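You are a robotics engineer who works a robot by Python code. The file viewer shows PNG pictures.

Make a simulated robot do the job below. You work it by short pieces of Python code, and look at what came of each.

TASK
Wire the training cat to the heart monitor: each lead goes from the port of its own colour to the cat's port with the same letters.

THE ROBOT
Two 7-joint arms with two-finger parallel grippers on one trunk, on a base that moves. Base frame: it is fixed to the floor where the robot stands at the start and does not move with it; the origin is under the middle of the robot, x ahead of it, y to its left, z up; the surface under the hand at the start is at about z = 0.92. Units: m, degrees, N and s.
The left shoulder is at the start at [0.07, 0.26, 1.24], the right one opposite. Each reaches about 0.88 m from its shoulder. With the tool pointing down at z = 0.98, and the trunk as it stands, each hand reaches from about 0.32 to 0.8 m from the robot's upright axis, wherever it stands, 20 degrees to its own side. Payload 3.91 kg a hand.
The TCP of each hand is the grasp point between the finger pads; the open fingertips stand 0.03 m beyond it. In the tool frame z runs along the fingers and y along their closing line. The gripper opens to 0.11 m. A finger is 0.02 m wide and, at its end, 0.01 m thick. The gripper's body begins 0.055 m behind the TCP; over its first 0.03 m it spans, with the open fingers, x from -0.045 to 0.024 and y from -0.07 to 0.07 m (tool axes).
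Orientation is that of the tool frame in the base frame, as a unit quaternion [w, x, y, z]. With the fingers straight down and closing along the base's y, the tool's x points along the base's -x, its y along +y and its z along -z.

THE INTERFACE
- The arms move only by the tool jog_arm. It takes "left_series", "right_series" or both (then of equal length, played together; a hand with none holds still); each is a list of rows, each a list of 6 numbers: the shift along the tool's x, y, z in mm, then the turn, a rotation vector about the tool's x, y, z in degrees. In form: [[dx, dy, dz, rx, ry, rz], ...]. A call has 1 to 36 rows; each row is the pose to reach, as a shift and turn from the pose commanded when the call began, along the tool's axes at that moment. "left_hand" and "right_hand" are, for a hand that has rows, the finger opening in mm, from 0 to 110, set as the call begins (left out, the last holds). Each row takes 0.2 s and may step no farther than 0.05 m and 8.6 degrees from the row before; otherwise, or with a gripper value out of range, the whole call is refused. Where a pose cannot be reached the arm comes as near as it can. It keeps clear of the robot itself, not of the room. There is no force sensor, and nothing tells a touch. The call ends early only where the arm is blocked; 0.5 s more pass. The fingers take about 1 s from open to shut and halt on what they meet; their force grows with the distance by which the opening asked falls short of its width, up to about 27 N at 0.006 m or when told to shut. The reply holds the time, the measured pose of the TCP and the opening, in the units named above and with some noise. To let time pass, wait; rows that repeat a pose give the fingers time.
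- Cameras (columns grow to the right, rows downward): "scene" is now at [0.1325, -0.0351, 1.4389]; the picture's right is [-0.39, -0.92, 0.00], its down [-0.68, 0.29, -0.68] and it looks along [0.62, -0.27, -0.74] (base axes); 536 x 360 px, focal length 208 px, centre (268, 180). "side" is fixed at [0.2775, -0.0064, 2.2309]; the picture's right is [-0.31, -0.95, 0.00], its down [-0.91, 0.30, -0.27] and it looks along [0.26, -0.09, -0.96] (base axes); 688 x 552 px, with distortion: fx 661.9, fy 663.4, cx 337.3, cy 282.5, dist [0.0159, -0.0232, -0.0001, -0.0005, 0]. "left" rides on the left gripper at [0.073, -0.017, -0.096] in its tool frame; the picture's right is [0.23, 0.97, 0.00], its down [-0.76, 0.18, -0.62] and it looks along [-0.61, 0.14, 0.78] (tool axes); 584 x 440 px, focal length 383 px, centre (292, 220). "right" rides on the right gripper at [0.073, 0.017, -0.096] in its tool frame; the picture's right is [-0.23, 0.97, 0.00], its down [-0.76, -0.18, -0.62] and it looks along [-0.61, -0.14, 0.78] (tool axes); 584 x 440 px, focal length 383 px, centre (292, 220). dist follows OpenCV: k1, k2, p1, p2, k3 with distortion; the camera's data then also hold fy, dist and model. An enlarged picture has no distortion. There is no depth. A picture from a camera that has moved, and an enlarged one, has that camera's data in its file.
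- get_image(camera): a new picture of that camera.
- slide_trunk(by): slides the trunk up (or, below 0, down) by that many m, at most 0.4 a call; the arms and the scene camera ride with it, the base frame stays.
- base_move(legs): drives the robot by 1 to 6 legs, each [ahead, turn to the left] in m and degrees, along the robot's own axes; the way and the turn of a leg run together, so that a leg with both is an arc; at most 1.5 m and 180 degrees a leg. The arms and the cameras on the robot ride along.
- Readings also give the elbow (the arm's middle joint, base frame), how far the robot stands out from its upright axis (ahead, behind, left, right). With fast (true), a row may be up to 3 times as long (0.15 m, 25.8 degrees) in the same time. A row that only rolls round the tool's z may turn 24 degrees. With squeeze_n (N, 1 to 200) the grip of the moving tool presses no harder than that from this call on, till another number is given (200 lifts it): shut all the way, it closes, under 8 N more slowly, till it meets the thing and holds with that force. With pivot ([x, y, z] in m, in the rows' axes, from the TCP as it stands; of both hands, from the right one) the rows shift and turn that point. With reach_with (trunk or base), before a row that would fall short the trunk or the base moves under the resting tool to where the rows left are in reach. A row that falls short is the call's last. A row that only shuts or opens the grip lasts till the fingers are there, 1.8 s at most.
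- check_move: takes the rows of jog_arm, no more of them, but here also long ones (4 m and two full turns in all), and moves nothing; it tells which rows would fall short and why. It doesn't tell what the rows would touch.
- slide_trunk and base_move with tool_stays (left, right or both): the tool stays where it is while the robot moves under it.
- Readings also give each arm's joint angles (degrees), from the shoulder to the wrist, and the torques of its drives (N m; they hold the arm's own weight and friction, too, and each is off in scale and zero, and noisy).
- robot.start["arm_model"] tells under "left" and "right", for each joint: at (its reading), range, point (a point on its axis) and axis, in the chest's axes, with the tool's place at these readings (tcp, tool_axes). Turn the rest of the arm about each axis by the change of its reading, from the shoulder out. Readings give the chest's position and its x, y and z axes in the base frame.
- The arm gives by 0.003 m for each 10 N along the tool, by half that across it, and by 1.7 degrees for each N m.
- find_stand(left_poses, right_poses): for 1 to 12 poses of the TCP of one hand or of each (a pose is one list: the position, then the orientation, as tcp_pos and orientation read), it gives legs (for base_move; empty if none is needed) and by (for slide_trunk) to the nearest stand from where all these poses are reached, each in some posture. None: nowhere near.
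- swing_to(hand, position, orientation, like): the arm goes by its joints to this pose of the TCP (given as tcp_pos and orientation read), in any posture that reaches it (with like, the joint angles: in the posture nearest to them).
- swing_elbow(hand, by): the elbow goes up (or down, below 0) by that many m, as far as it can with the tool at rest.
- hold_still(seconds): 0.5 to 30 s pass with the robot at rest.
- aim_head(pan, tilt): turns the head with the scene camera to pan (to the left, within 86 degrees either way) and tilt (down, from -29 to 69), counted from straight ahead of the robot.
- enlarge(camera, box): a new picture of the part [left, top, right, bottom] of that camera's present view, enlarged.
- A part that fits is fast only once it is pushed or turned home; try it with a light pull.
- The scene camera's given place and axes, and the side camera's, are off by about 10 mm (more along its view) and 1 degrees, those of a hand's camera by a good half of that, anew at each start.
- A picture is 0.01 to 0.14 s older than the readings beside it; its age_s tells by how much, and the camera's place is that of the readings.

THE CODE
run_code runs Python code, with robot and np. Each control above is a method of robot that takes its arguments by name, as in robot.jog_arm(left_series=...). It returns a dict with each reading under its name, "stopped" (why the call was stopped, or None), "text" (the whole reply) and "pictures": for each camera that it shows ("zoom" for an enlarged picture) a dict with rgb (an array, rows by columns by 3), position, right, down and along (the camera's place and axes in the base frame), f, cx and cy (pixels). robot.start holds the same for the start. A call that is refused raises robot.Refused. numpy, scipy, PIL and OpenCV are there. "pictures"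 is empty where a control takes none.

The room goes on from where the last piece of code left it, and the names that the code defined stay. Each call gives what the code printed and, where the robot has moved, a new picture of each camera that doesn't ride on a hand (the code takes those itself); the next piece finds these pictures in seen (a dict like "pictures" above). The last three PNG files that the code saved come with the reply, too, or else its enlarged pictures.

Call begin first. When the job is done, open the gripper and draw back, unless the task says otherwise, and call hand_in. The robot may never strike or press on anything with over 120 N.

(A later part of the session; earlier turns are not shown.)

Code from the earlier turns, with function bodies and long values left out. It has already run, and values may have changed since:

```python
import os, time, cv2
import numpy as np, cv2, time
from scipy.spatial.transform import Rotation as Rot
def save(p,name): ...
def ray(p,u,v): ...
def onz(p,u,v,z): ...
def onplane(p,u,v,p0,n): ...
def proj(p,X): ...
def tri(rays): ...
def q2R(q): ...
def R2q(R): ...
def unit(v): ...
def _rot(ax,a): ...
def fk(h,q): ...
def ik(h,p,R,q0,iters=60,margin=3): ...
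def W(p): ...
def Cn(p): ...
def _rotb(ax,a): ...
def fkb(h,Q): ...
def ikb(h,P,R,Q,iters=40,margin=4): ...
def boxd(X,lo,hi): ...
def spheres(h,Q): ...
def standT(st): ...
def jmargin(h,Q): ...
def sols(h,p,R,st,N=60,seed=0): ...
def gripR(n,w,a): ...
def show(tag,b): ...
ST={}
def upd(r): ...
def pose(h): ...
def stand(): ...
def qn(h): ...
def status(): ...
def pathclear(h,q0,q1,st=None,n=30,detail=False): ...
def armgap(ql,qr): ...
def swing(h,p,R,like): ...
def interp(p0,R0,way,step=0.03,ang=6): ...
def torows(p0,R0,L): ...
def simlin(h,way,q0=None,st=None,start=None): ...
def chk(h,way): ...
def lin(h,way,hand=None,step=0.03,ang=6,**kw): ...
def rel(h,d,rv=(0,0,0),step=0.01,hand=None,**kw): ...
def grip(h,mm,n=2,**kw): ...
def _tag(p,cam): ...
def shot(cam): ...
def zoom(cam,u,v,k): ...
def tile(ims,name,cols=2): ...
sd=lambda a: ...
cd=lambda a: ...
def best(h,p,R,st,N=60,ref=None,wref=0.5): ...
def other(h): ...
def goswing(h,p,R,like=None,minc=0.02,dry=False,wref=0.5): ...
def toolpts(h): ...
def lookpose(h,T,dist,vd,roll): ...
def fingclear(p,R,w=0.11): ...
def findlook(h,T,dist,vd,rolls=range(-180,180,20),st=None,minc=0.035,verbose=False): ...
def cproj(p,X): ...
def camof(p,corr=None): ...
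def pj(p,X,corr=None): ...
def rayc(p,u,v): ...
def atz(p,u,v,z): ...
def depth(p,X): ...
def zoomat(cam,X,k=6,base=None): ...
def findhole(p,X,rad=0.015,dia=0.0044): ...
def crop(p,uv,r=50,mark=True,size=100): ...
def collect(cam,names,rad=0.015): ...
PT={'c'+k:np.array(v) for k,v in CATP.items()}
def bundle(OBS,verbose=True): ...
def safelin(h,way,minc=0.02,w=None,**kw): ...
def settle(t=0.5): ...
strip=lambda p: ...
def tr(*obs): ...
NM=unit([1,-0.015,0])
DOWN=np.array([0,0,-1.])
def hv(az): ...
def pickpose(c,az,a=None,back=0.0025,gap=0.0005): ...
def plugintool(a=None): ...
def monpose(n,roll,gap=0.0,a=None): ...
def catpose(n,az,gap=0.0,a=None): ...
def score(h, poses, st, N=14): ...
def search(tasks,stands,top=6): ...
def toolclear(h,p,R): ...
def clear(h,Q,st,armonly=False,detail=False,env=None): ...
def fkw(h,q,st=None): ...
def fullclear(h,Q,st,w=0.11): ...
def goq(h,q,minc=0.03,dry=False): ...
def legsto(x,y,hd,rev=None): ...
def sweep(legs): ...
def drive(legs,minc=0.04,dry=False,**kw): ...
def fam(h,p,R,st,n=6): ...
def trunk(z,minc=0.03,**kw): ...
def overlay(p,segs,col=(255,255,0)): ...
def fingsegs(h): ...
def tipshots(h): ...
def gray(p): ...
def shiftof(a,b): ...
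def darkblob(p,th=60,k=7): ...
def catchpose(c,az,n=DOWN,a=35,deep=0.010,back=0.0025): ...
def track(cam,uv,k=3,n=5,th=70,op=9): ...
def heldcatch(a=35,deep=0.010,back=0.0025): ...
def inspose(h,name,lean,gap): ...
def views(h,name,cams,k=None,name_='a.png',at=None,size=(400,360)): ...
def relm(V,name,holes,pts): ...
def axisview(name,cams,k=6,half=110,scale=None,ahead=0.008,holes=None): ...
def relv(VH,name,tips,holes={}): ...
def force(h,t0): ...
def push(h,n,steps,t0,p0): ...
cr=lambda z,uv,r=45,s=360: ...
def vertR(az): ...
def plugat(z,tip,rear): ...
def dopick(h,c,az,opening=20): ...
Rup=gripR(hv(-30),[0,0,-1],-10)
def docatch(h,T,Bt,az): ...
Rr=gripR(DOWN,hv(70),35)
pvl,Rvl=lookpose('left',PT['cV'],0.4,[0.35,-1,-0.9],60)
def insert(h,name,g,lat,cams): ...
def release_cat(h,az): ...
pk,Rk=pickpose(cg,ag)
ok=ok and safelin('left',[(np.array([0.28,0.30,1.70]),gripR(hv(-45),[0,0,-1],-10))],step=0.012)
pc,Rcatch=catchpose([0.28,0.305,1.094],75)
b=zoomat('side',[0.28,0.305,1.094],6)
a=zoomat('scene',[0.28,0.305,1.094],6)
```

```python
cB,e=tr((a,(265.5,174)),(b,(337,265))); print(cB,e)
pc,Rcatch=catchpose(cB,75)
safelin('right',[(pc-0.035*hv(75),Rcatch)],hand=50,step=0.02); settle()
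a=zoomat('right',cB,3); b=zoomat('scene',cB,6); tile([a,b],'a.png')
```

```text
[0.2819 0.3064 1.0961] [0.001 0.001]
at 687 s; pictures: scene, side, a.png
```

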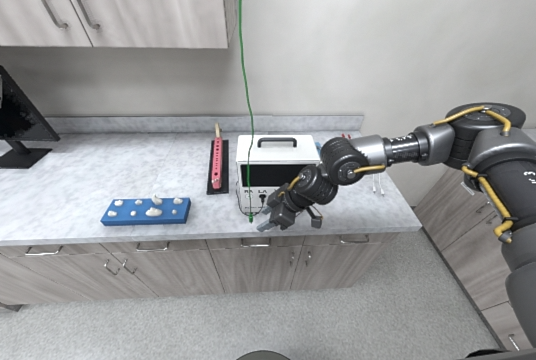

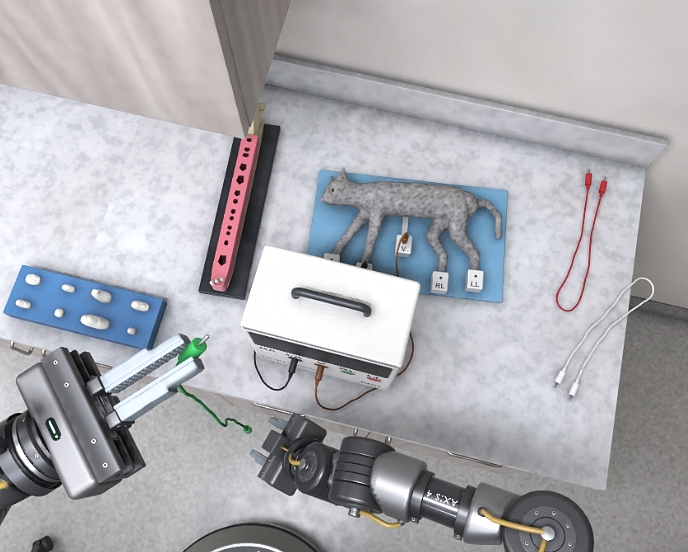

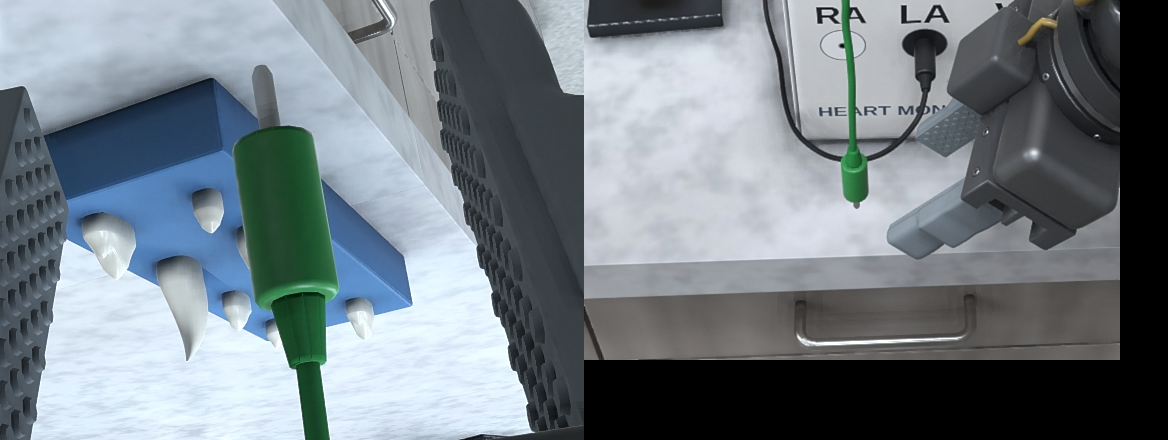

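```python
T,e1=tr((a,(261,66)),(b,(272.5,207.5))); Bt,e2=tr((a,(308,363)),(b,(269,149.5))); print(e1,e2)
docatch('right',T,Bt,75); os.replace('a.png','b.png')
if ST['right_gripper_width']>0.009:
    safelin('left',[(np.array([0.29,0.33,1.42]),gripR(hv(-35),[0,0,-1],5))],step=0.02)
    safelin('right',[(np.array([0.31,0.0,1.14]),gripR(DOWN,hv(70),35))],step=0.02)
    upd(robot.swing_elbow(hand='left',by=-0.1))
    p1,R1=inspose('left','mRL',-33,0.07); p2,R2=inspose('left','mRL',-33,0.012)
    ok=safelin('left',[(np.array([0.32,0.28,1.25]),gripR(hv(-25),[0,0,-1],20))],step=0.02)
    safelin('right',[(np.array([0.32,-0.09,1.16]),gripR(DOWN,hv(70),35))],step=0.02)
    ok=ok and safelin('left',[(p1+[0,0,0.04],R1),(p1,R1)],step=0.02); print(qn('left'))
    if ok: safelin('left',[(p2,R2)],minc=0.012,step=0.01); settle()
    status()
    VH=axisview('mRL',['left','side','scene'],k=5,ahead=0.012)
```

```text
[0. 0.] [0.0001 0.0001]
n [ 0.0006  0.004  -1.    ] 0.05
err [-0.5  1.   0.2]
w 0.0113
OFF right 0.0033 0.3 time: 703.4
left_tcp_pos: [0.4206, 0.0694, 1.2514]
left_orientation: [0.274, 0.718, -0.393, 0.505]
left_gripper_width: 0.0116
left_joint angles: [79.3, 11.6, -82.8, 122.1, -66.4, -73.4, -35.9]
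left_joint torques: [19.39, -1.24, 6.97, -0.2, 0.63, -0.67, -0.13]
left_elbow: [0.503, 0.4252, 1.3446]
right_tcp_pos: [0.2244, -0.248, 1.1624]
right_orientation: [0.286, -0.309, 0.902, 0.096]
right_gripper_w
[  73.2   -7.6 -120.5   91.5  -11.7  -70.8  -18.8]
stand [-0.211  0.286  4.659  1.412] t 709.6
left [0.3658 0.1769 1.0395] z [ 0.814 -0.324 -0.481] x [0.58  0.439 0.686] w 0.0116 q [75.0, -8.0, -120.0, 81.0, -11.0, -60.0, -20.0] clr 0.075
right [ 0.3219 -0.0914  1.1623] z [ 0.2    0.54  -0.818] x [-0.282 -0.768 -0.576] w 0.0112 q [102.0, 74.0, -113.0, 102.0, -49.0, 21.0, 59.0] clr 0.213
{'left': [194.3, 57.0], 'side': [222.9, 66.3], 'scene': [184.0, 144.0]}
at 710 s; pictures: scene, side, b.png, a.png
```

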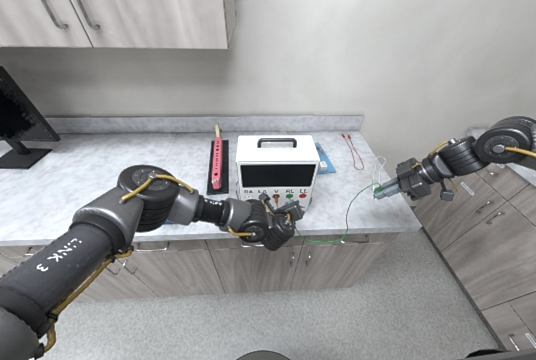

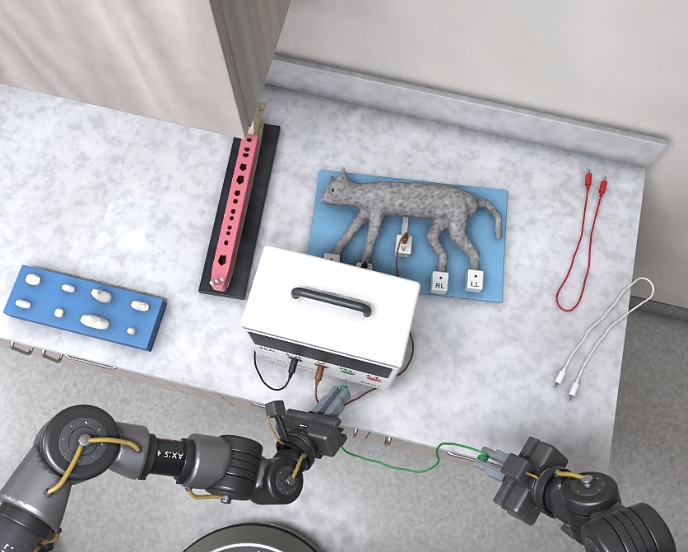

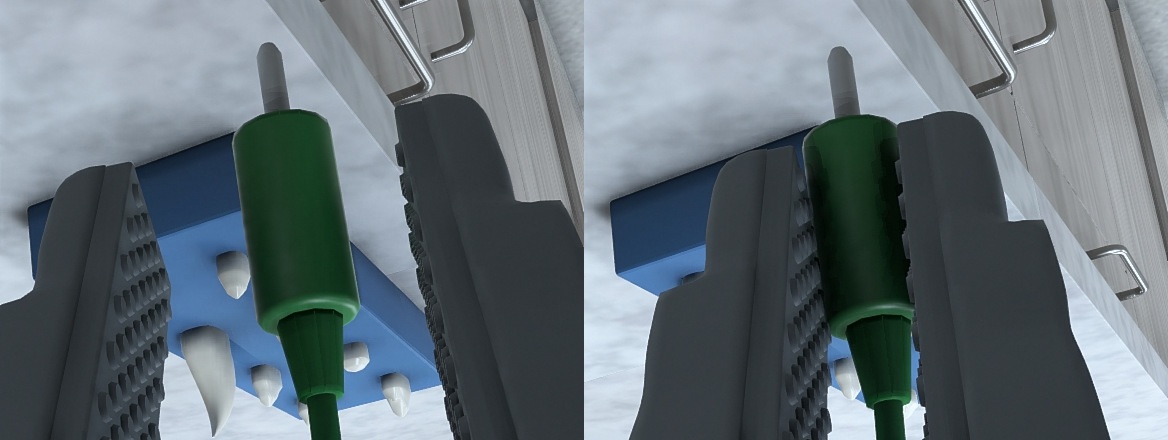

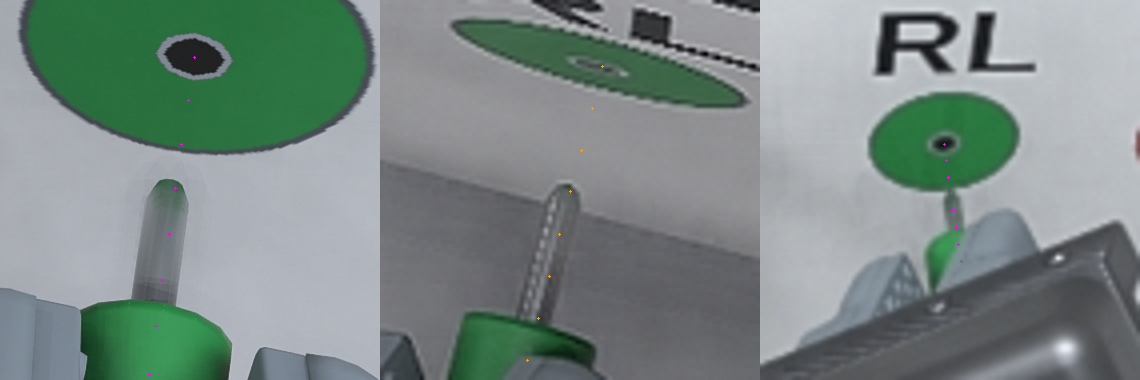

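```python
g,lat=relv(VH,'mRL',{'left':(169,183),'side':(188,186),'scene':(191,190)},{'side':(219,66.5)})
rel('left',NM*(g-0.003)-lat,step=0.003); settle()
VH=axisview('mRL',['left','side','scene'],k=5,ahead=0.006)
```

```text
gap 11.2 lat [ 0.    0.07 -0.77] [0.01, 0.07, 0.61]
{'left': [192.9, 131.7], 'side': [206.2, 125.7], 'scene': [185.0, 166.0]}
at 711 s; pictures: scene, side, a.png
```

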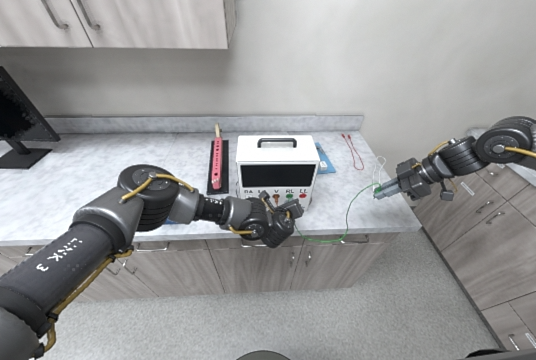

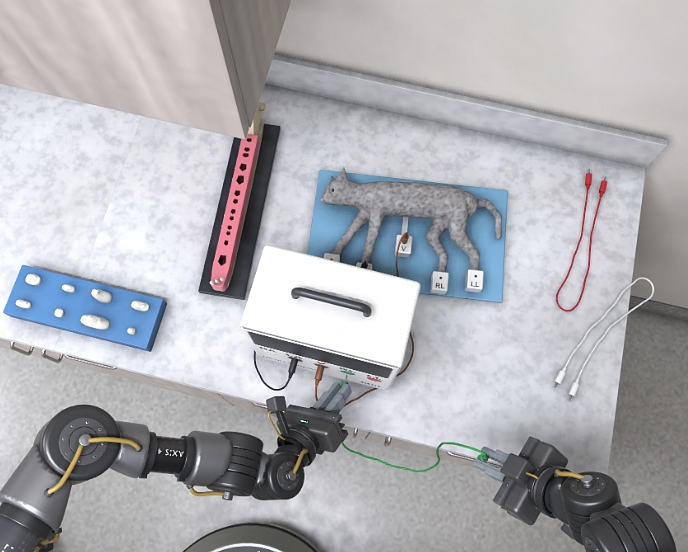

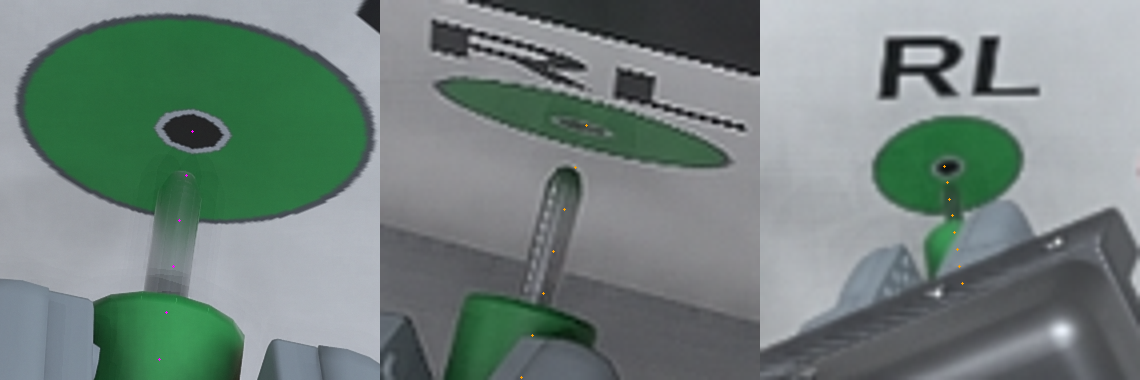

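```python
g,lat=relv(VH,'mRL',{'left':(182,173),'side':(188,168),'scene':(190,182)},{'side':(202,125.5),'scene':(188,167)})
home=insert('left','mRL',g,lat,['left','side']); print(home)
```

```text
gap 3.9 lat [ 0.01  0.37 -0.13] [0.02, 0.21, 0.43]
cmd 3.0 depth 5.4 F [ 1.  -0.9 -0.3] 0.0116
cmd 7.0 depth 7.5 F [1.9 0.7 3. ] 0.0116
cmd 11.0 depth 10.3 F [ 7.3 -1.1  2. ] 0.0116
cmd 13.0 depth 10.7 F [ 7.1 -0.4  1.3] 0.0116
cmd 15.0 depth 11.5 F [10.1 -1.7  3.5] 0.0116
cmd 17.0 depth 13.5 F [ 7.3 -0.7  1.2] 0.0116
cmd 19.0 depth 15.2 F [10.1 -3.2  2.9] 0.0116
cmd 21.0 depth 15.4 F [12.2 -2.1  6. ] 0.0116
cmd 23.0 depth 15.5 F [14.6 -2.3  4.5] 0.0116
{'left': [196.8, 142.3], 'side': [202.2, 149.7]}
pull depth 15.2 F [-2.4 -1.3  1.3]
neutral F [1.8 1.5 3.7]
True
at 729 s; pictures: scene, side, a.png
```

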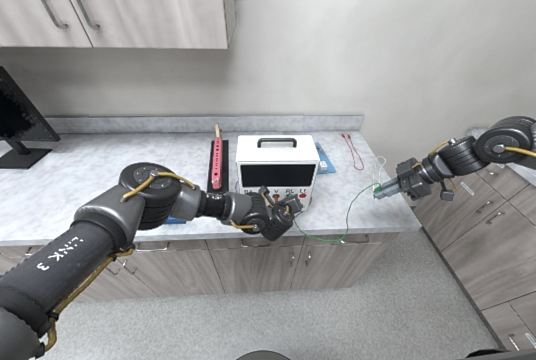

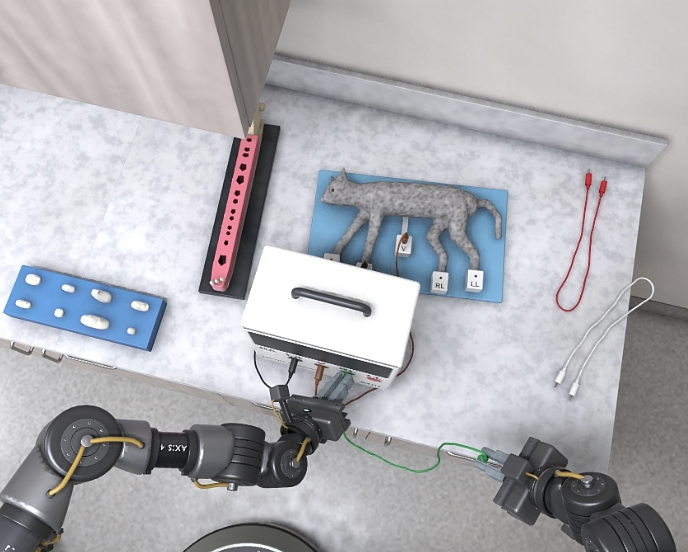

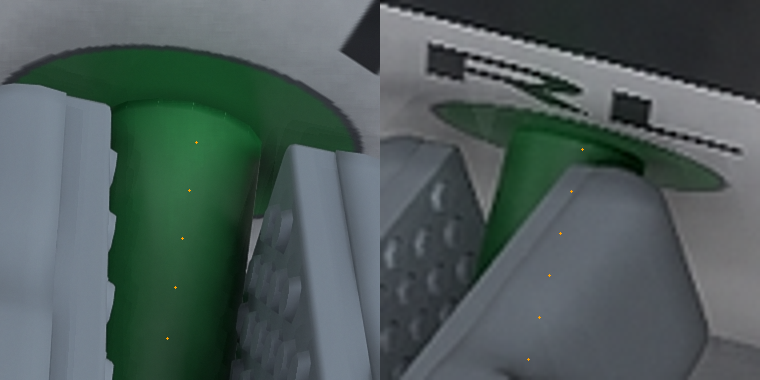

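```python
grip('left',28,n=4); p,R=pose('left')
rel('left',-R[:,2]*0.02+[0,0.005,0.012],step=0.006)
rel('left',[-0.03,0.04,0.08],step=0.02)
safelin('left',[(np.array([0.32,0.40,1.17]),pose('left')[1]),(np.array([0.40,0.48,1.18]),Rvl)],hand=100)
safelin('right',[(np.array([0.35,-0.12,1.27]),Rr),(np.array([0.44,-0.10,1.22]),Rr),(np.array([0.47,-0.07,1.13]),Rr)],step=0.015)
trunk(1.385)
ok=drive([[0.13,0]],minc=0.025)
if ok: upd(robot.base_move(legs=[[0.10,0]],tool_stays='right'))
status(); st=stand()
for vd,d in [([0.1,-1,-1.0],0.42),([0.15,-1,-0.9],0.48),([0.05,-1,-1.2],0.42)]:
    o=findlook('left',PT['cRL'],d,vd,st=st,minc=0.03)
    print('   ',vd,d,None if o is None else (o[1],o[2].round(3),o[4][0].round().tolist(),np.round(o[4][1:],3)))
```

```text
OFF right 0.0034 0.3 time: 744.3
left_tcp_pos: [0.5929, 0.1956, 1.1793]
left_orientation: [-0.37, -0.022, 0.802, -0.468]
left_gripper_width: 0.1
left_joint angles: [86.2, 31.0, -125.7, 63.2, 24.6, 62.7, -144.1]
left_joint torques: [23.15, 0.1, 6.04, -2.73, 1.33, 0.15, -0.03]
left_elbow: [0.5309, 0.5543, 1.3738]
right_tcp_pos: [0.3598, -0.3059, 1.1285]
right_orientation: [0.286, -0.309, 0.902, 0.097]
right_gripper_widt
trunk {'left': (0.084, 'fingers'), 'right': (0.118, 'fingers')}
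drive [[0.13, 0.0]] -> [-0.082  0.297  4.659  1.386] {'left': (0.084, 'fingers'), 'right': (0.109, 'fingers')}
 at [-0.084  0.296  4.659  1.386]
stand [0.017 0.304 4.651 1.385] t 750.0
left [0.6269 0.498  1.1505] z [-0.08  -0.955 -0.287] x [-0.781 -0.119  0.613] w 0.1 q [86.0, 30.0, -127.0, 62.0, 28.0, 63.0, -142.0] clr 0.118
right [ 0.5948 -0.0567  1.1003] z [ 0.195  0.54  -0.818] x [-0.275 -0.771 -0.575] w 0.0113 q [92.0, 66.0, -107.0, 92.0, -46.0, 22.0, 56.0] clr 0.128
    [0.1, -1, -1.0] 0.42 None
    [0.15, -1, -0.9] 0.48 (100, array([0.641, 0.296, 1.196]), [83.0, -9.0, -127.0, 14.0, 38.0, 95.0, -149.0], array([ 0.078, 11.784,  0.072]))
    [0.05, -1, -1.2] 0.42 None
at 750 s; pictures: scene, side
```

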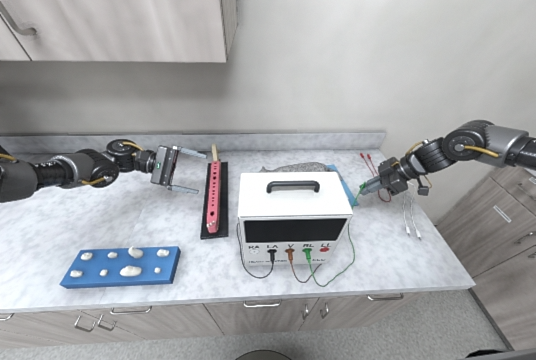

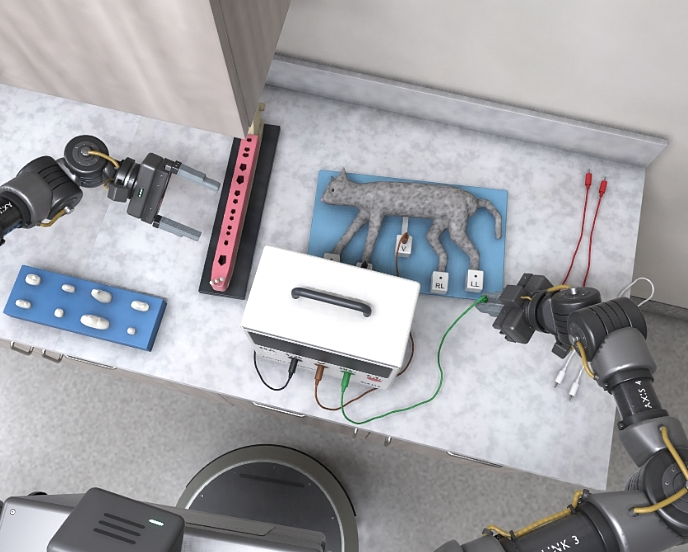

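```python
pc,Rc_=inspose('right','cRL',75,0.012)
ok=safelin('right',[(pc+[0,-0.01,0.06],Rc_),(pc+[0,0,0.015],Rc_)],minc=0.015,step=0.012)
safelin('left',[(pvl+[0,0.06,0.02],Rvl),(pvl,Rvl)],minc=0.02,step=0.02)
if ok: p,R=pose('right'); rel('right',pc-p,step=0.005)
settle(); status()
VH=axisview('cRL',['right','left'],k=6,ahead=0.012)
```

```text
stand [0.015 0.305 4.651 1.386] t 757.0
left [0.6657 0.3278 1.1311] z [-0.083 -0.955 -0.285] x [-0.779 -0.116  0.616] w 0.1 q [80.0, 10.0, -122.0, 47.0, 23.0, 57.0, -139.0] clr 0.058
right [0.6651 0.0167 1.0157] z [ 0.148  0.558 -0.817] x [-0.215 -0.788 -0.577] w 0.0113 q [81.0, 46.0, -106.0, 70.0, -40.0, 26.0, 51.0] clr 0.064
{'right': [162.6, 57.9], 'left': [227.9, 272.5]}
at 757 s; pictures: scene, side, a.png
```

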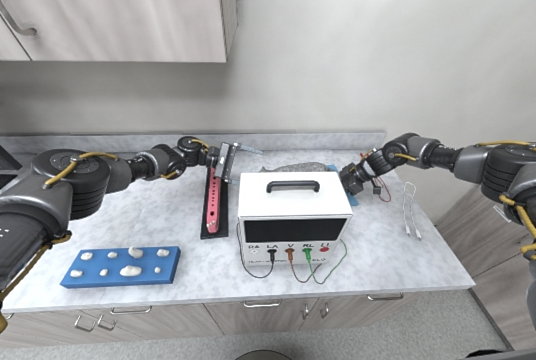

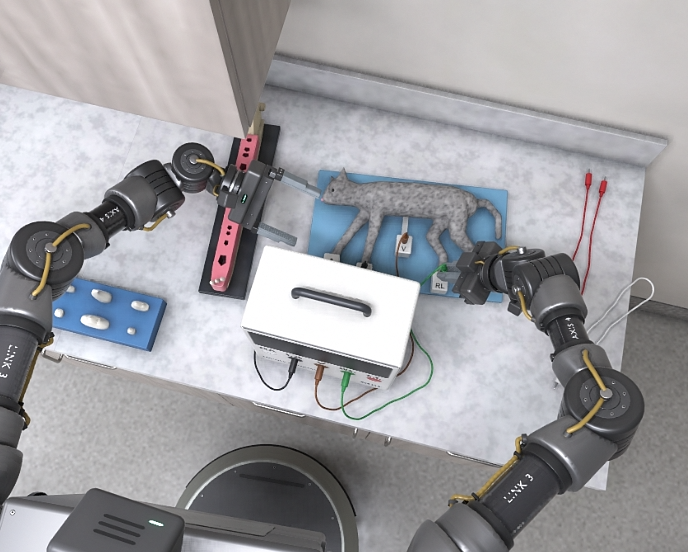

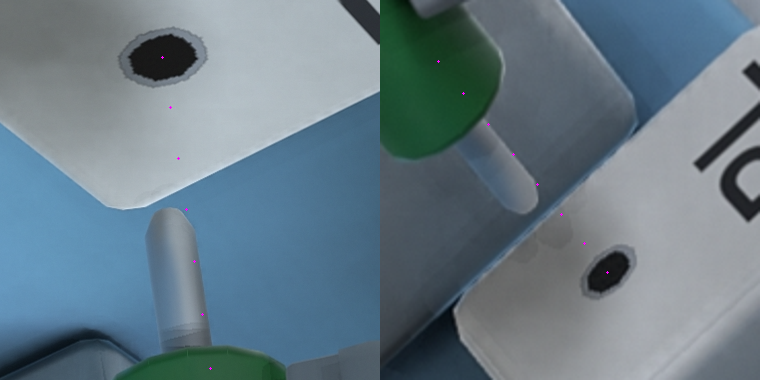

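```python
g,lat=relv(VH,'cRL',{'right':(166,212),'left':(150,207)})
rel('right',DOWN*(g-0.003)-lat,step=0.003); settle()
VH=axisview('cRL',['right','left'],k=6,ahead=0.006)
```

```text
gap 11.1 lat [1.66 0.66 0.  ] [0.01, 0.02]
{'right': [169.1, 126.4], 'left': [196.1, 228.4]}
at 758 s; pictures: scene, side, a.png
```

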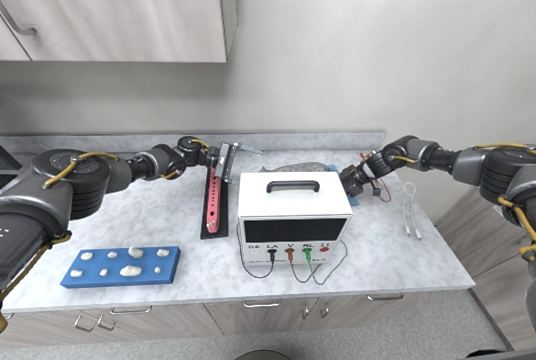

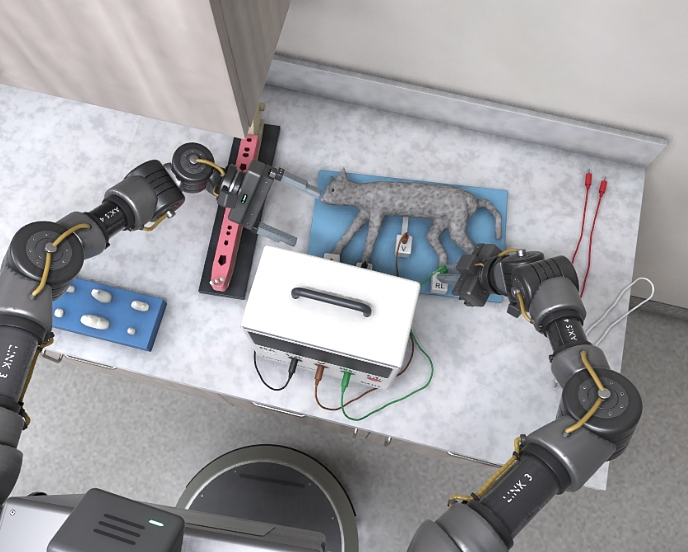

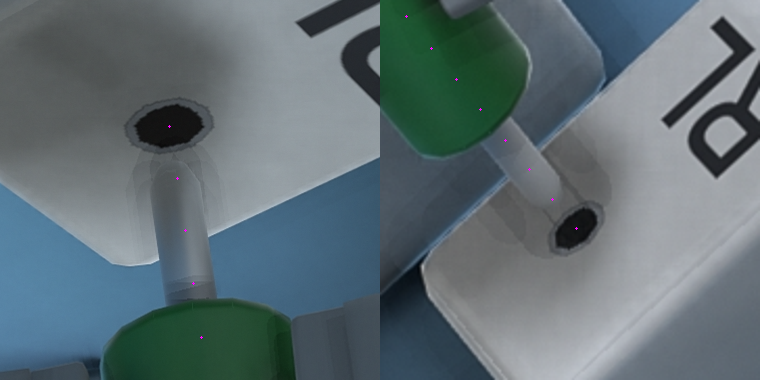

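```python
g,lat=relv(VH,'cRL',{'right':(172,161),'left':(175,201)})
home=insert('right','cRL',g,lat,['right','left']); print(home)
if home:
    release_cat('right',75); settle(); save(shot('left'),'b.png')
```

```text
gap 3.2 lat [-0.06 -0.75  0.  ] [0.04, 0.09]
cmd 3.0 depth 1.7 F [-0.2  0.   0. ] 0.0113
cmd 7.0 depth 4.2 F [ 1.1  0.1 -3.7] 0.0113
cmd 11.0 depth 7.0 F [ 1.   1.8 -5.6] 0.0113
cmd 13.0 depth 9.2 F [ 2.4  0.3 -7.1] 0.0113
cmd 15.0 depth 10.0 F [ 1.1  1.8 -8.8] 0.0113
cmd 17.0 depth 12.3 F [ 2.1 -0.  -7.9] 0.0113
cmd 19.0 depth 14.1 F [ 1.2  1.5 -8.9] 0.0113
cmd 21.0 depth 14.2 F [  1.4   0.6 -13.1] 0.0113
{'right': [182.9, 144.0], 'left': [212.8, 217.4]}
pull depth 13.9 F [ 2.1 -0.2  4.6]
neutral F [ 1.8 -0.3  3.1]
True
at 776 s; pictures: scene, side, a.png, b.png
```

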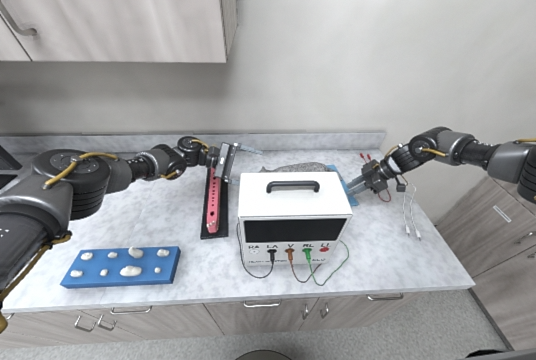

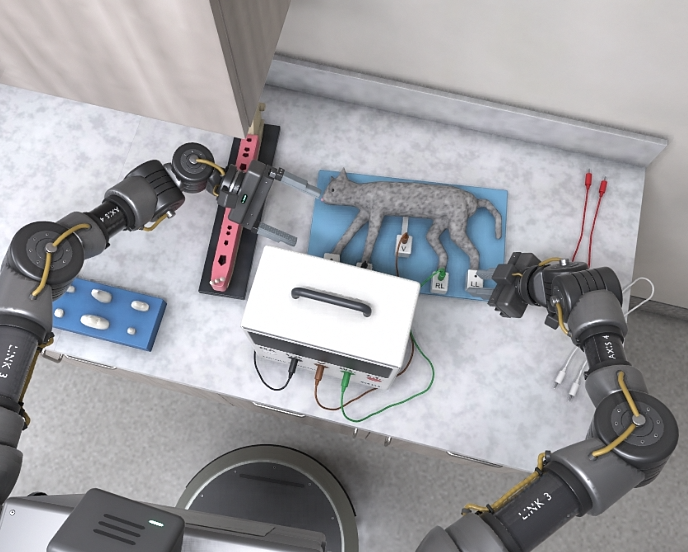

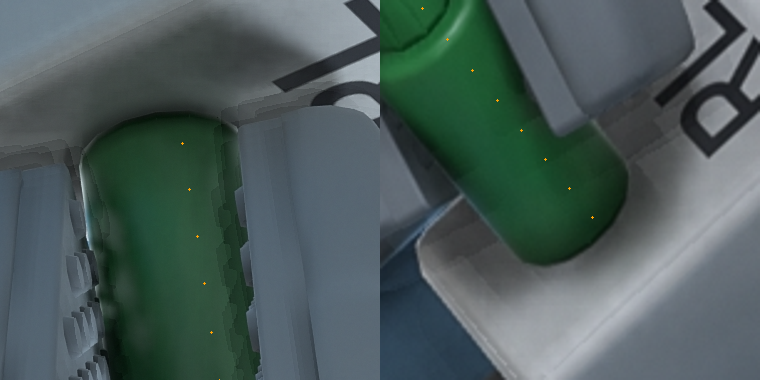

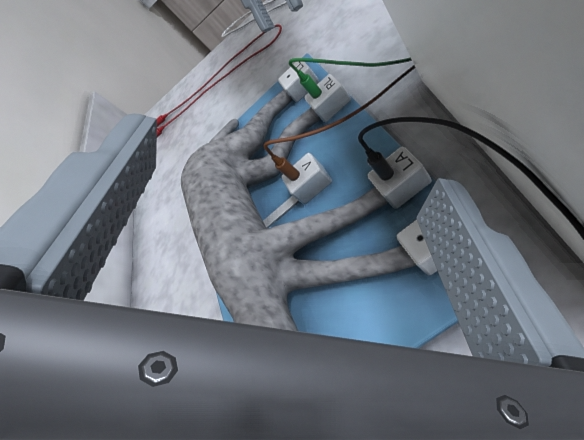

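```python
zr=zoom('side',596,190,6); zw=zoom('side',570,378,6); tile([zr['rgb'][100:460,150:540],zw['rgb'][100:460,150:540]],'a.png')
```

```text
at 776 s; pictures: a.png
```

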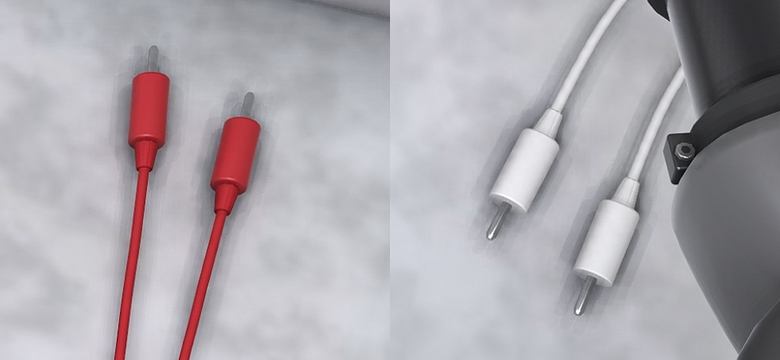

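```python
o=np.array([150,100])
r1=plugat(zr,o+(154,46),o+(144,168)); r2=plugat(zr,o+(250,93),o+(222,213)); o=np.array([150-390,100])
w1=plugat(zw,o+(489,239),o+(556,110)); w2=plugat(zw,o+(577,315),o+(633,180)); print(r1,r2,w1,w2)
for nm,pl in (('r1',r1),('r2',r2),('w1',w1),('w2',w2)):
    print(nm,toolclear('right',*pickpose(*pl)))
    for zt in (1.2,1.35):
        for y in (0.1,-0.05,-0.2,-0.35):
            row=[]
            for hd in (0,20,40,60):
                s=score('right',[pickpose(*pl)],(0.025,y,hd,zt),N=24); row.append('%.1f'%s[0] if s[0]>0 else ' - ')
            print('  z',zt,'y',y,' '.join(row))
```

```text
(array([ 0.9734, -0.2412,  0.9265]), 3.3911650647682934) (array([ 0.9631, -0.2741,  0.9265]), -4.429971097904631) (array([ 0.5317, -0.2433,  0.9265]), 162.14877519836497) (array([ 0.5143, -0.2734,  0.9265]), 166.33634543913956)
r1 {'counter': 0.033}
  z 1.2 y 0.1  -  1.0 1.0 1.0
  z 1.2 y -0.05  -  1.0 1.0 1.0
  z 1.2 y -0.2  -  1.0 1.0 1.0
  z 1.2 y -0.35  -   -  1.0 1.0
  z 1.35 y 0.1  -   -  1.0 1.0
  z 1.35 y -0.05  -  0.8 1.0 1.0
  z 1.35 y -0.2  -   -  1.0 1.0
  z 1.35 y -0.35  -   -  1.0 1.0
r2 {'counter': 0.033}
  z 1.2 y 0.1  -  1.0 1.0 1.0
  z 1.2 y -0.05  -  1.0 1.0 1.0
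  z 1.2 y -0.2  -  1.0 1.0 1.0
  z 1.2 y -0.35  -   -  1.0 1.0
  z 1.35 y 0.1  -  0.5 1.0 1.0
  z 1.35 y -0.05  -  1.0 1.0 1.0
  z 1.35 y -0.2  -   -  1.0 1.0
  z 1.35 y -0.35  -   -  1.0 1.0
w1 {'counter': 0.033}
  z 1.2 y 0.1  -   -  0.7 1.0
  z 1.2 y -0.05  -  0.1 0.5 0.8
  z 1.2 y -0.2 0.3 0.2 0.2 0.6
  z 1.2 y -0.35  -  0.5 0.3 0.6
  z 1.35 y 0.1  -   -   -  0.7
  z 1.35 y -0.05  -  0.2 0.3 0.5
  z 1.35 y -0.2  -  0.5 0.3 0.4
  z 1.35 y -0.35  -  0.3 0.3 0.3
w2 {'counter': 0.033}
  z 1.2 y 0.1  -   -  0.7 1.0
  z 1.2 y -0.05  -   -  0.3 0.9
  z 1.2 y -0.2 0.2 0.2 0.4 0.4
  z 1.2 y -0.35 0.2 0.4 0.2 0.5
  z 1.35 y 0.1  -   -   -  0.9
  z 1.35 y -0.05  -  0.2 0.2 0.7
  z 1.35 y -0.2  -  0.5 0.4 0.5
  z 1.35 y -0.35  -  0.2 0.2  -
at 776 s; pictures: none, as the robot has not moved
```

```python
p,R=pose('right'); safelin('right',[(np.array([0.58,-0.10,1.15]),R),(np.array([0.50,-0.08,1.2]),R)])
safelin('left',[(np.array([0.64,0.50,1.16]),pose('left')[1]),(np.array([0.60,0.58,1.18]),gripR(hv(-60),[0,0,-1],35))],hand=60)
ok=drive([[-0.23,0]],minc=0.03)
Rm=gripR(hv(-60),[0,0,-1],45); Rm=Rot.from_rotvec(Rm[:,2]*np.radians(-90)).as_matrix()@Rm
safelin('left',[(np.array([0.33,0.52,1.16]),Rm),(np.array([0.27,0.48,1.14]),gripR(DOWN,hv(-70),35))])
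status(); print(ST['stands out'])
drive([[0,85.4],[-0.386,0],[0,-50]],dry=True)
for hd in (40,60):
    print(hd,'red'); fam('right',*pickpose(*r1),(0.025,0.1,hd,1.27),4)
print('white'); fam('right',*pickpose(*w1),(0.025,0.1,60,1.22),6)
```

```text
drive [[-0.23, 0.0]] -> [-0.214  0.285  4.651  1.382] {'left': (0.1, 'cabinet'), 'right': (0.131, 'fingers')}
 at [-0.21   0.286  4.735  1.382]
stand [-0.209  0.286  4.741  1.384] t 791.8
left [0.2691 0.4795 1.1412] z [ 0.195 -0.533 -0.823] x [-0.284  0.773 -0.568] w 0.0596 q [99.0, 45.0, -109.0, 119.0, -41.0, 1.0, 88.0] clr 0.180
right [ 0.2755 -0.0978  1.1975] z [ 0.147  0.555 -0.819] x [-0.21  -0.791 -0.574] w 0.0287 q [112.0, 80.0, -109.0, 110.0, -63.0, 26.0, 57.0] clr 0.234
[0.545, 0.284, 0.58, 0.697]
drive [[0.0, 85.4], [-0.386, 0.0], [0.0, -50.0]] -> [-0.208 -0.1   40.141  1.384] {'left': (0.144, 'fingers'), 'right': (-0.01, 'handle')}
 not moved
40 red
   [22, 40, 53, 58, -33, -44, -168] ez 1.02 c 0.028 jm 4
   [21, 79, -42, 61, -13, -11, -81] ez 1.19 c 0.058 jm 59
   [89, 79, -137, 62, 2, -9, -57] ez 1.25 c 0.058 jm 10
   [92, 78, -143, 62, 3, -9, -55] ez 1.25 c 0.058 jm 4
60 red
   [150, 130, -106, 57, -39, -21, -134] ez 1.08 c 0.058 jm 17
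   [133, 125, -119, 59, -28, -10, -112] ez 1.13 c 0.059 jm 22
   [-62, 98, -53, 57, 39, -21, -9] ez 1.27 c 0.058 jm 4
   [24, 96, -114, 59, 29, -11, -29] ez 1.28 c 0.058 jm 33
white
   [-50, 100, -90, 71, 80, 71, -149] ez 1.24 c 0.055 jm 4
   [-46, 100, -92, 72, 78, 72, -150] ez 1.25 c 0.056 jm 6
   [-42, 101, -94, 74, 72, 73, -154] ez 1.25 c 0.056 jm 12
   [26, 102, -105, 71, -80, 71, 101] ez 1.26 c 0.058 jm 4
   [17, 104, -101, 75, -70, 73, 108] ez 1.27 c 0.058 jm 14
   [-4, 108, -95, 83, -27, 77, 138] ez 1.31 c 0.058 jm 34
at 792 s; pictures: scene, side
```

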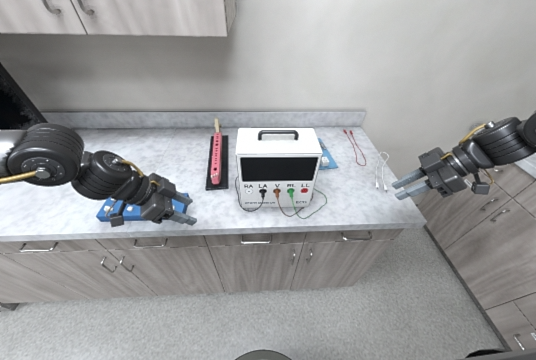

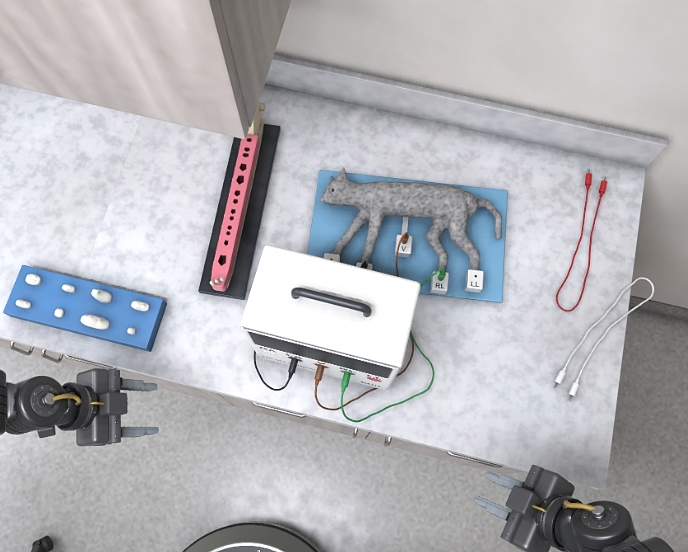

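```python
safelin('right',[(np.array([0.25,0.12,1.15]),gripR(DOWN,hv(75),35))])
upd(robot.swing_elbow(hand='right',by=-0.1)); upd(robot.swing_elbow(hand='left',by=-0.1)); print(ST['stands out'],qn('right'),qn('left'))
ok=drive([[0,85.3],[-0.386,0],[0,-55]],minc=0.04); status()
upd(robot.aim_head(pan=-25,tilt=45))
```

```text
[0.545, 0.284, 0.581, 0.63] [ 71.1  55.3 -65.8 129.9 -68.2  -3.5  90.3] [ 76.7  45.3 -73.7 117.7 -65.4  -2.5  84.5]
drive [[0.0, 85.3], [-0.386, 0.0], [0.0, -55.0]] -> [-0.209 -0.101 35.043  1.379] {'left': (0.143, 'fingers'), 'right': (0.022, 'handle')}
 not moved
stand [-0.209  0.285  4.743  1.379] t 796.9
left [0.2701 0.4792 1.1412] z [ 0.197 -0.536 -0.821] x [-0.279  0.772 -0.571] w 0.0596 q [77.0, 45.0, -74.0, 118.0, -65.0, -2.0, 84.0] clr 0.179
right [0.2524 0.1206 1.1465] z [ 0.145  0.554 -0.82 ] x [-0.21  -0.792 -0.573] w 0.0287 q [71.0, 55.0, -66.0, 130.0, -68.0, -4.0, 90.0] clr 0.109
at 798 s; pictures: scene, side
```

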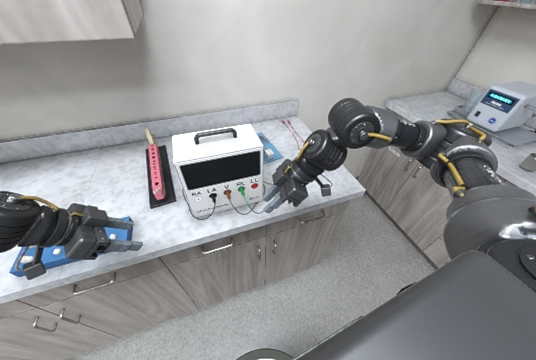

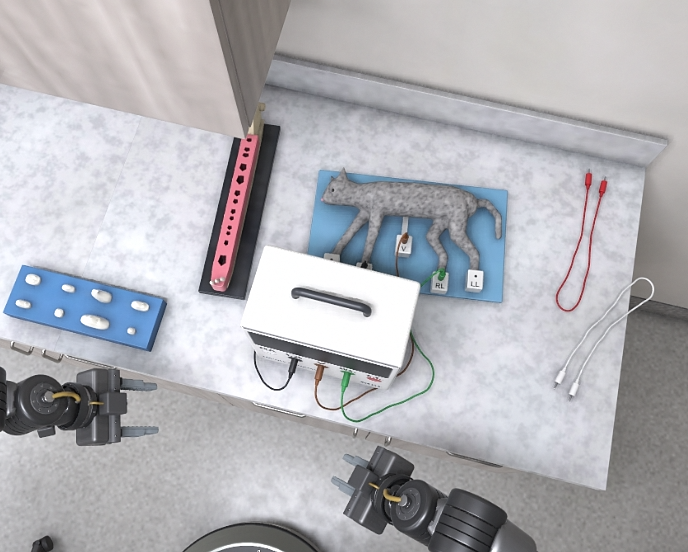

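```python
upd(robot.slide_trunk(by=0.045))
ok=drive([[-0.03,0],[0,85.3],[-0.40,0],[0,-55]],minc=0.04); status()
```

```text
drive [[-0.03, 0.0], [0.0, 85.3], [-0.4, 0.0], [0.0, -55.0]] -> [-0.239 -0.117 35.041  1.419] {'left': (0.161, 'fingers'), 'right': (0.073, 'handle')}
 at [-0.235 -0.12  35.113  1.419]
stand [-0.235 -0.12  35.113  1.419] t 808.6
left [0.0793 0.2901 1.1873] z [ 0.442 -0.366 -0.819] x [-0.631  0.522 -0.574] w 0.0596 q [77.0, 45.0, -73.0, 118.0, -66.0, -2.0, 85.0] clr 0.314
right [ 0.2457 -0.0302  1.1937] z [-0.149  0.553 -0.82 ] x [ 0.213 -0.792 -0.572] w 0.0287 q [72.0, 55.0, -65.0, 130.0, -69.0, -3.0, 92.0] clr 0.161
at 809 s; pictures: scene, side
```

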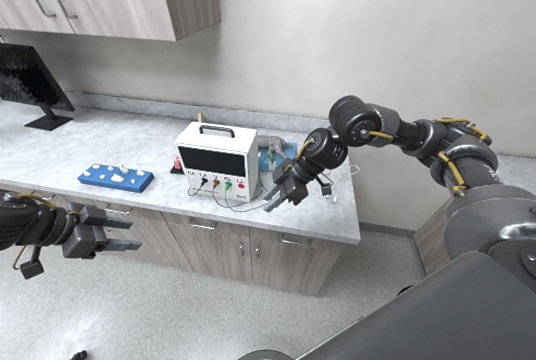

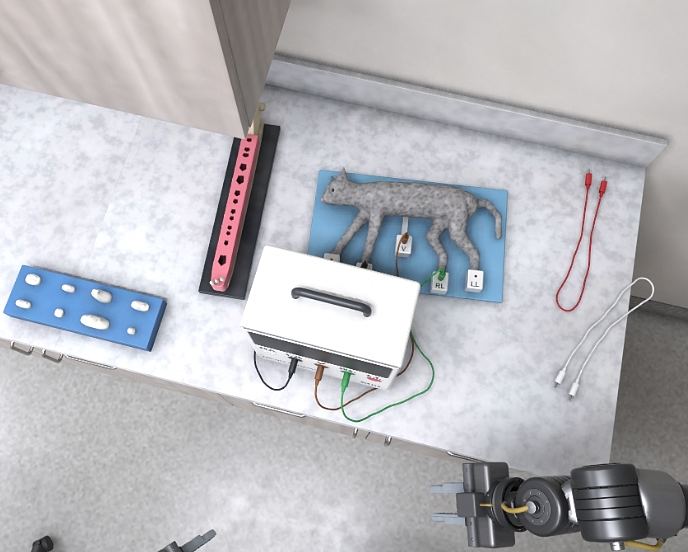

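```python
pk,Rk=pickpose(*r1)
Rm=gripR(hv(60),[0,0,-1],45); Rm=Rot.from_rotvec(Rm[:,2]*np.radians(90)).as_matrix()@Rm; print(Rm[:,0])
ok=safelin('right',[(np.array([0.40,-0.2,1.2]),Rm),(np.array([0.56,-0.38,1.2]),gripR(hv(10),[0,0,-1],35))],hand=40); status()
if ok:
    trunk(1.33)
    drive([[0.313,0]],minc=0.04); status()
```

```text
[ 0.866 -0.5   -0.   ]
stand [-0.236 -0.12  35.147  1.42 ] t 813.7
left [0.0797 0.2898 1.1873] z [ 0.439 -0.364 -0.822] x [-0.633  0.523 -0.57 ] w 0.0596 q [77.0, 45.0, -73.0, 118.0, -66.0, -2.0, 85.0] clr 0.316
right [ 0.5616 -0.3793  1.2   ] z [ 0.805  0.142 -0.576] x [0.566 0.105 0.818] w 0.0405 q [49.0, 94.0, -65.0, 106.0, -24.0, -31.0, -68.0] clr 0.288
trunk {'left': (0.256, 'fingers'), 'right': (0.165, 'fingers')}
drive [[0.313, 0.0]] -> [ 0.019  0.06  35.147  1.331] {'left': (0.093, 'fingers'), 'right': (0.141, 'fingers')}
 at [ 0.024  0.063 35.055  1.331]
stand [ 0.024  0.063 35.055  1.331] t 817.9
left [0.3402 0.4707 1.0941] z [ 0.436 -0.366 -0.822] x [-0.633  0.524 -0.569] w 0.0596 q [77.0, 45.0, -73.0, 118.0, -66.0, -2.0, 85.0] clr 0.126
right [ 0.8198 -0.2002  1.1077] z [ 0.806  0.143 -0.574] x [0.565 0.102 0.819] w 0.0405 q [57.0, 94.0, -74.0, 106.0, -24.0, -31.0, -69.0] clr 0.157
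at 818 s; pictures: scene, side
```

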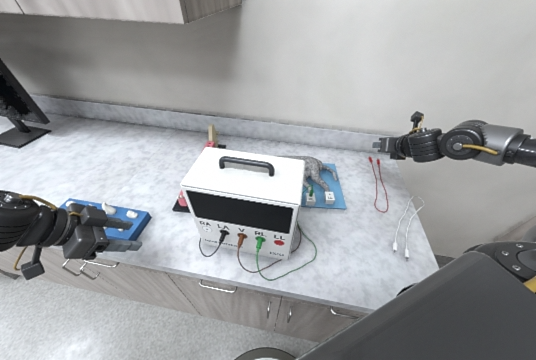

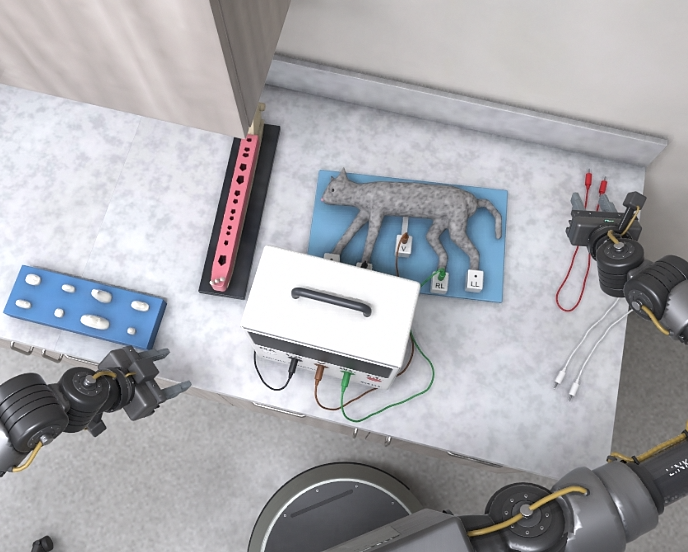

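```python
pk,Rk=pickpose(*r2); print(chk('right',[(pk+[0,0,0.035],Rk),(pk,Rk)]))
ok=safelin('right',[(pk+[0,0,0.035],Rk)],hand=24,step=0.02); settle(); status()
z=zoomat('right',r2[0],3); save(z,'a.png')
```

```text
every row is in reach
stand [ 0.022  0.062 35.055  1.33 ] t 821.0
left [0.3383 0.4688 1.0951] z [ 0.439 -0.364 -0.822] x [-0.633  0.523 -0.57 ] w 0.0596 q [77.0, 45.0, -73.0, 118.0, -66.0, -2.0, 85.0] clr 0.125
right [ 0.9408 -0.2726  0.9828] z [ 0.816 -0.066 -0.574] x [ 0.572 -0.045  0.819] w 0.0235 q [51.0, 72.0, -77.0, 61.0, -12.0, -21.0, -72.0] clr 0.070
at 821 s; pictures: scene, side, a.png
```

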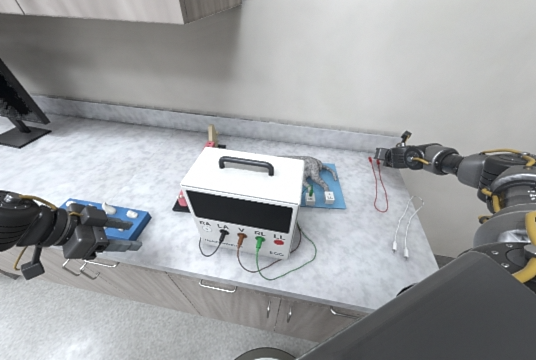

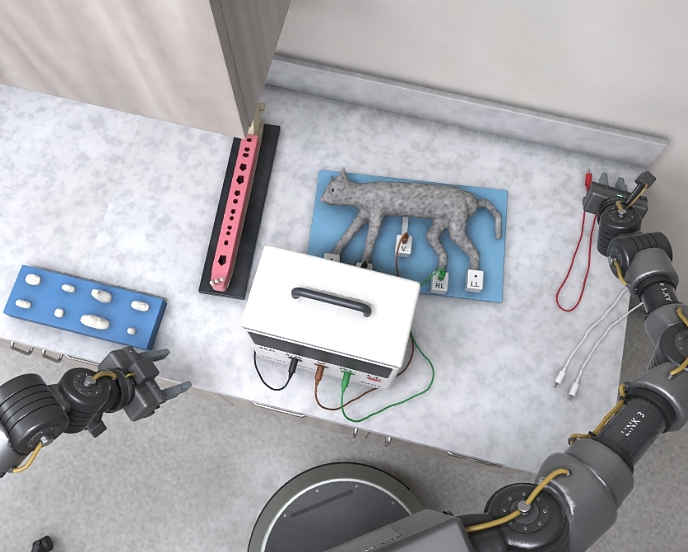

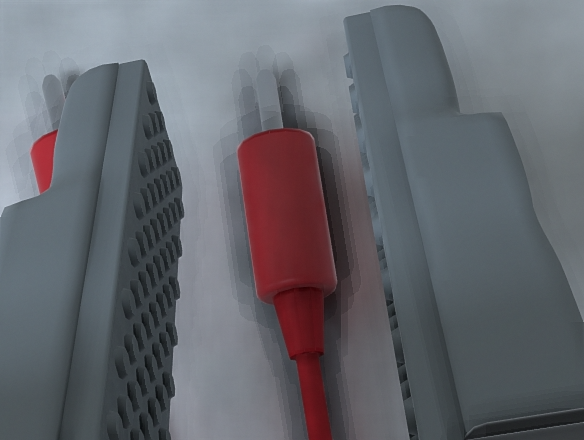

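```python
c_,a_=plugat(z,(265,69),(298,287)); print(c_,a_,(atz(z,276,140,0.9265)+atz(z,298,287,0.9265))/2)
zrd=dopick('right',c_,a_)
```

```text
[ 0.9649 -0.2735  0.9265] -4.579785750343019 [ 0.9647 -0.2735  0.9265]
err [ 0.2  1.4 -4.5]
corner z 0.9193 F [ 3.4 -0.2 -5.1]
w 0.0113
at 828 s; pictures: scene, side, a.png
```

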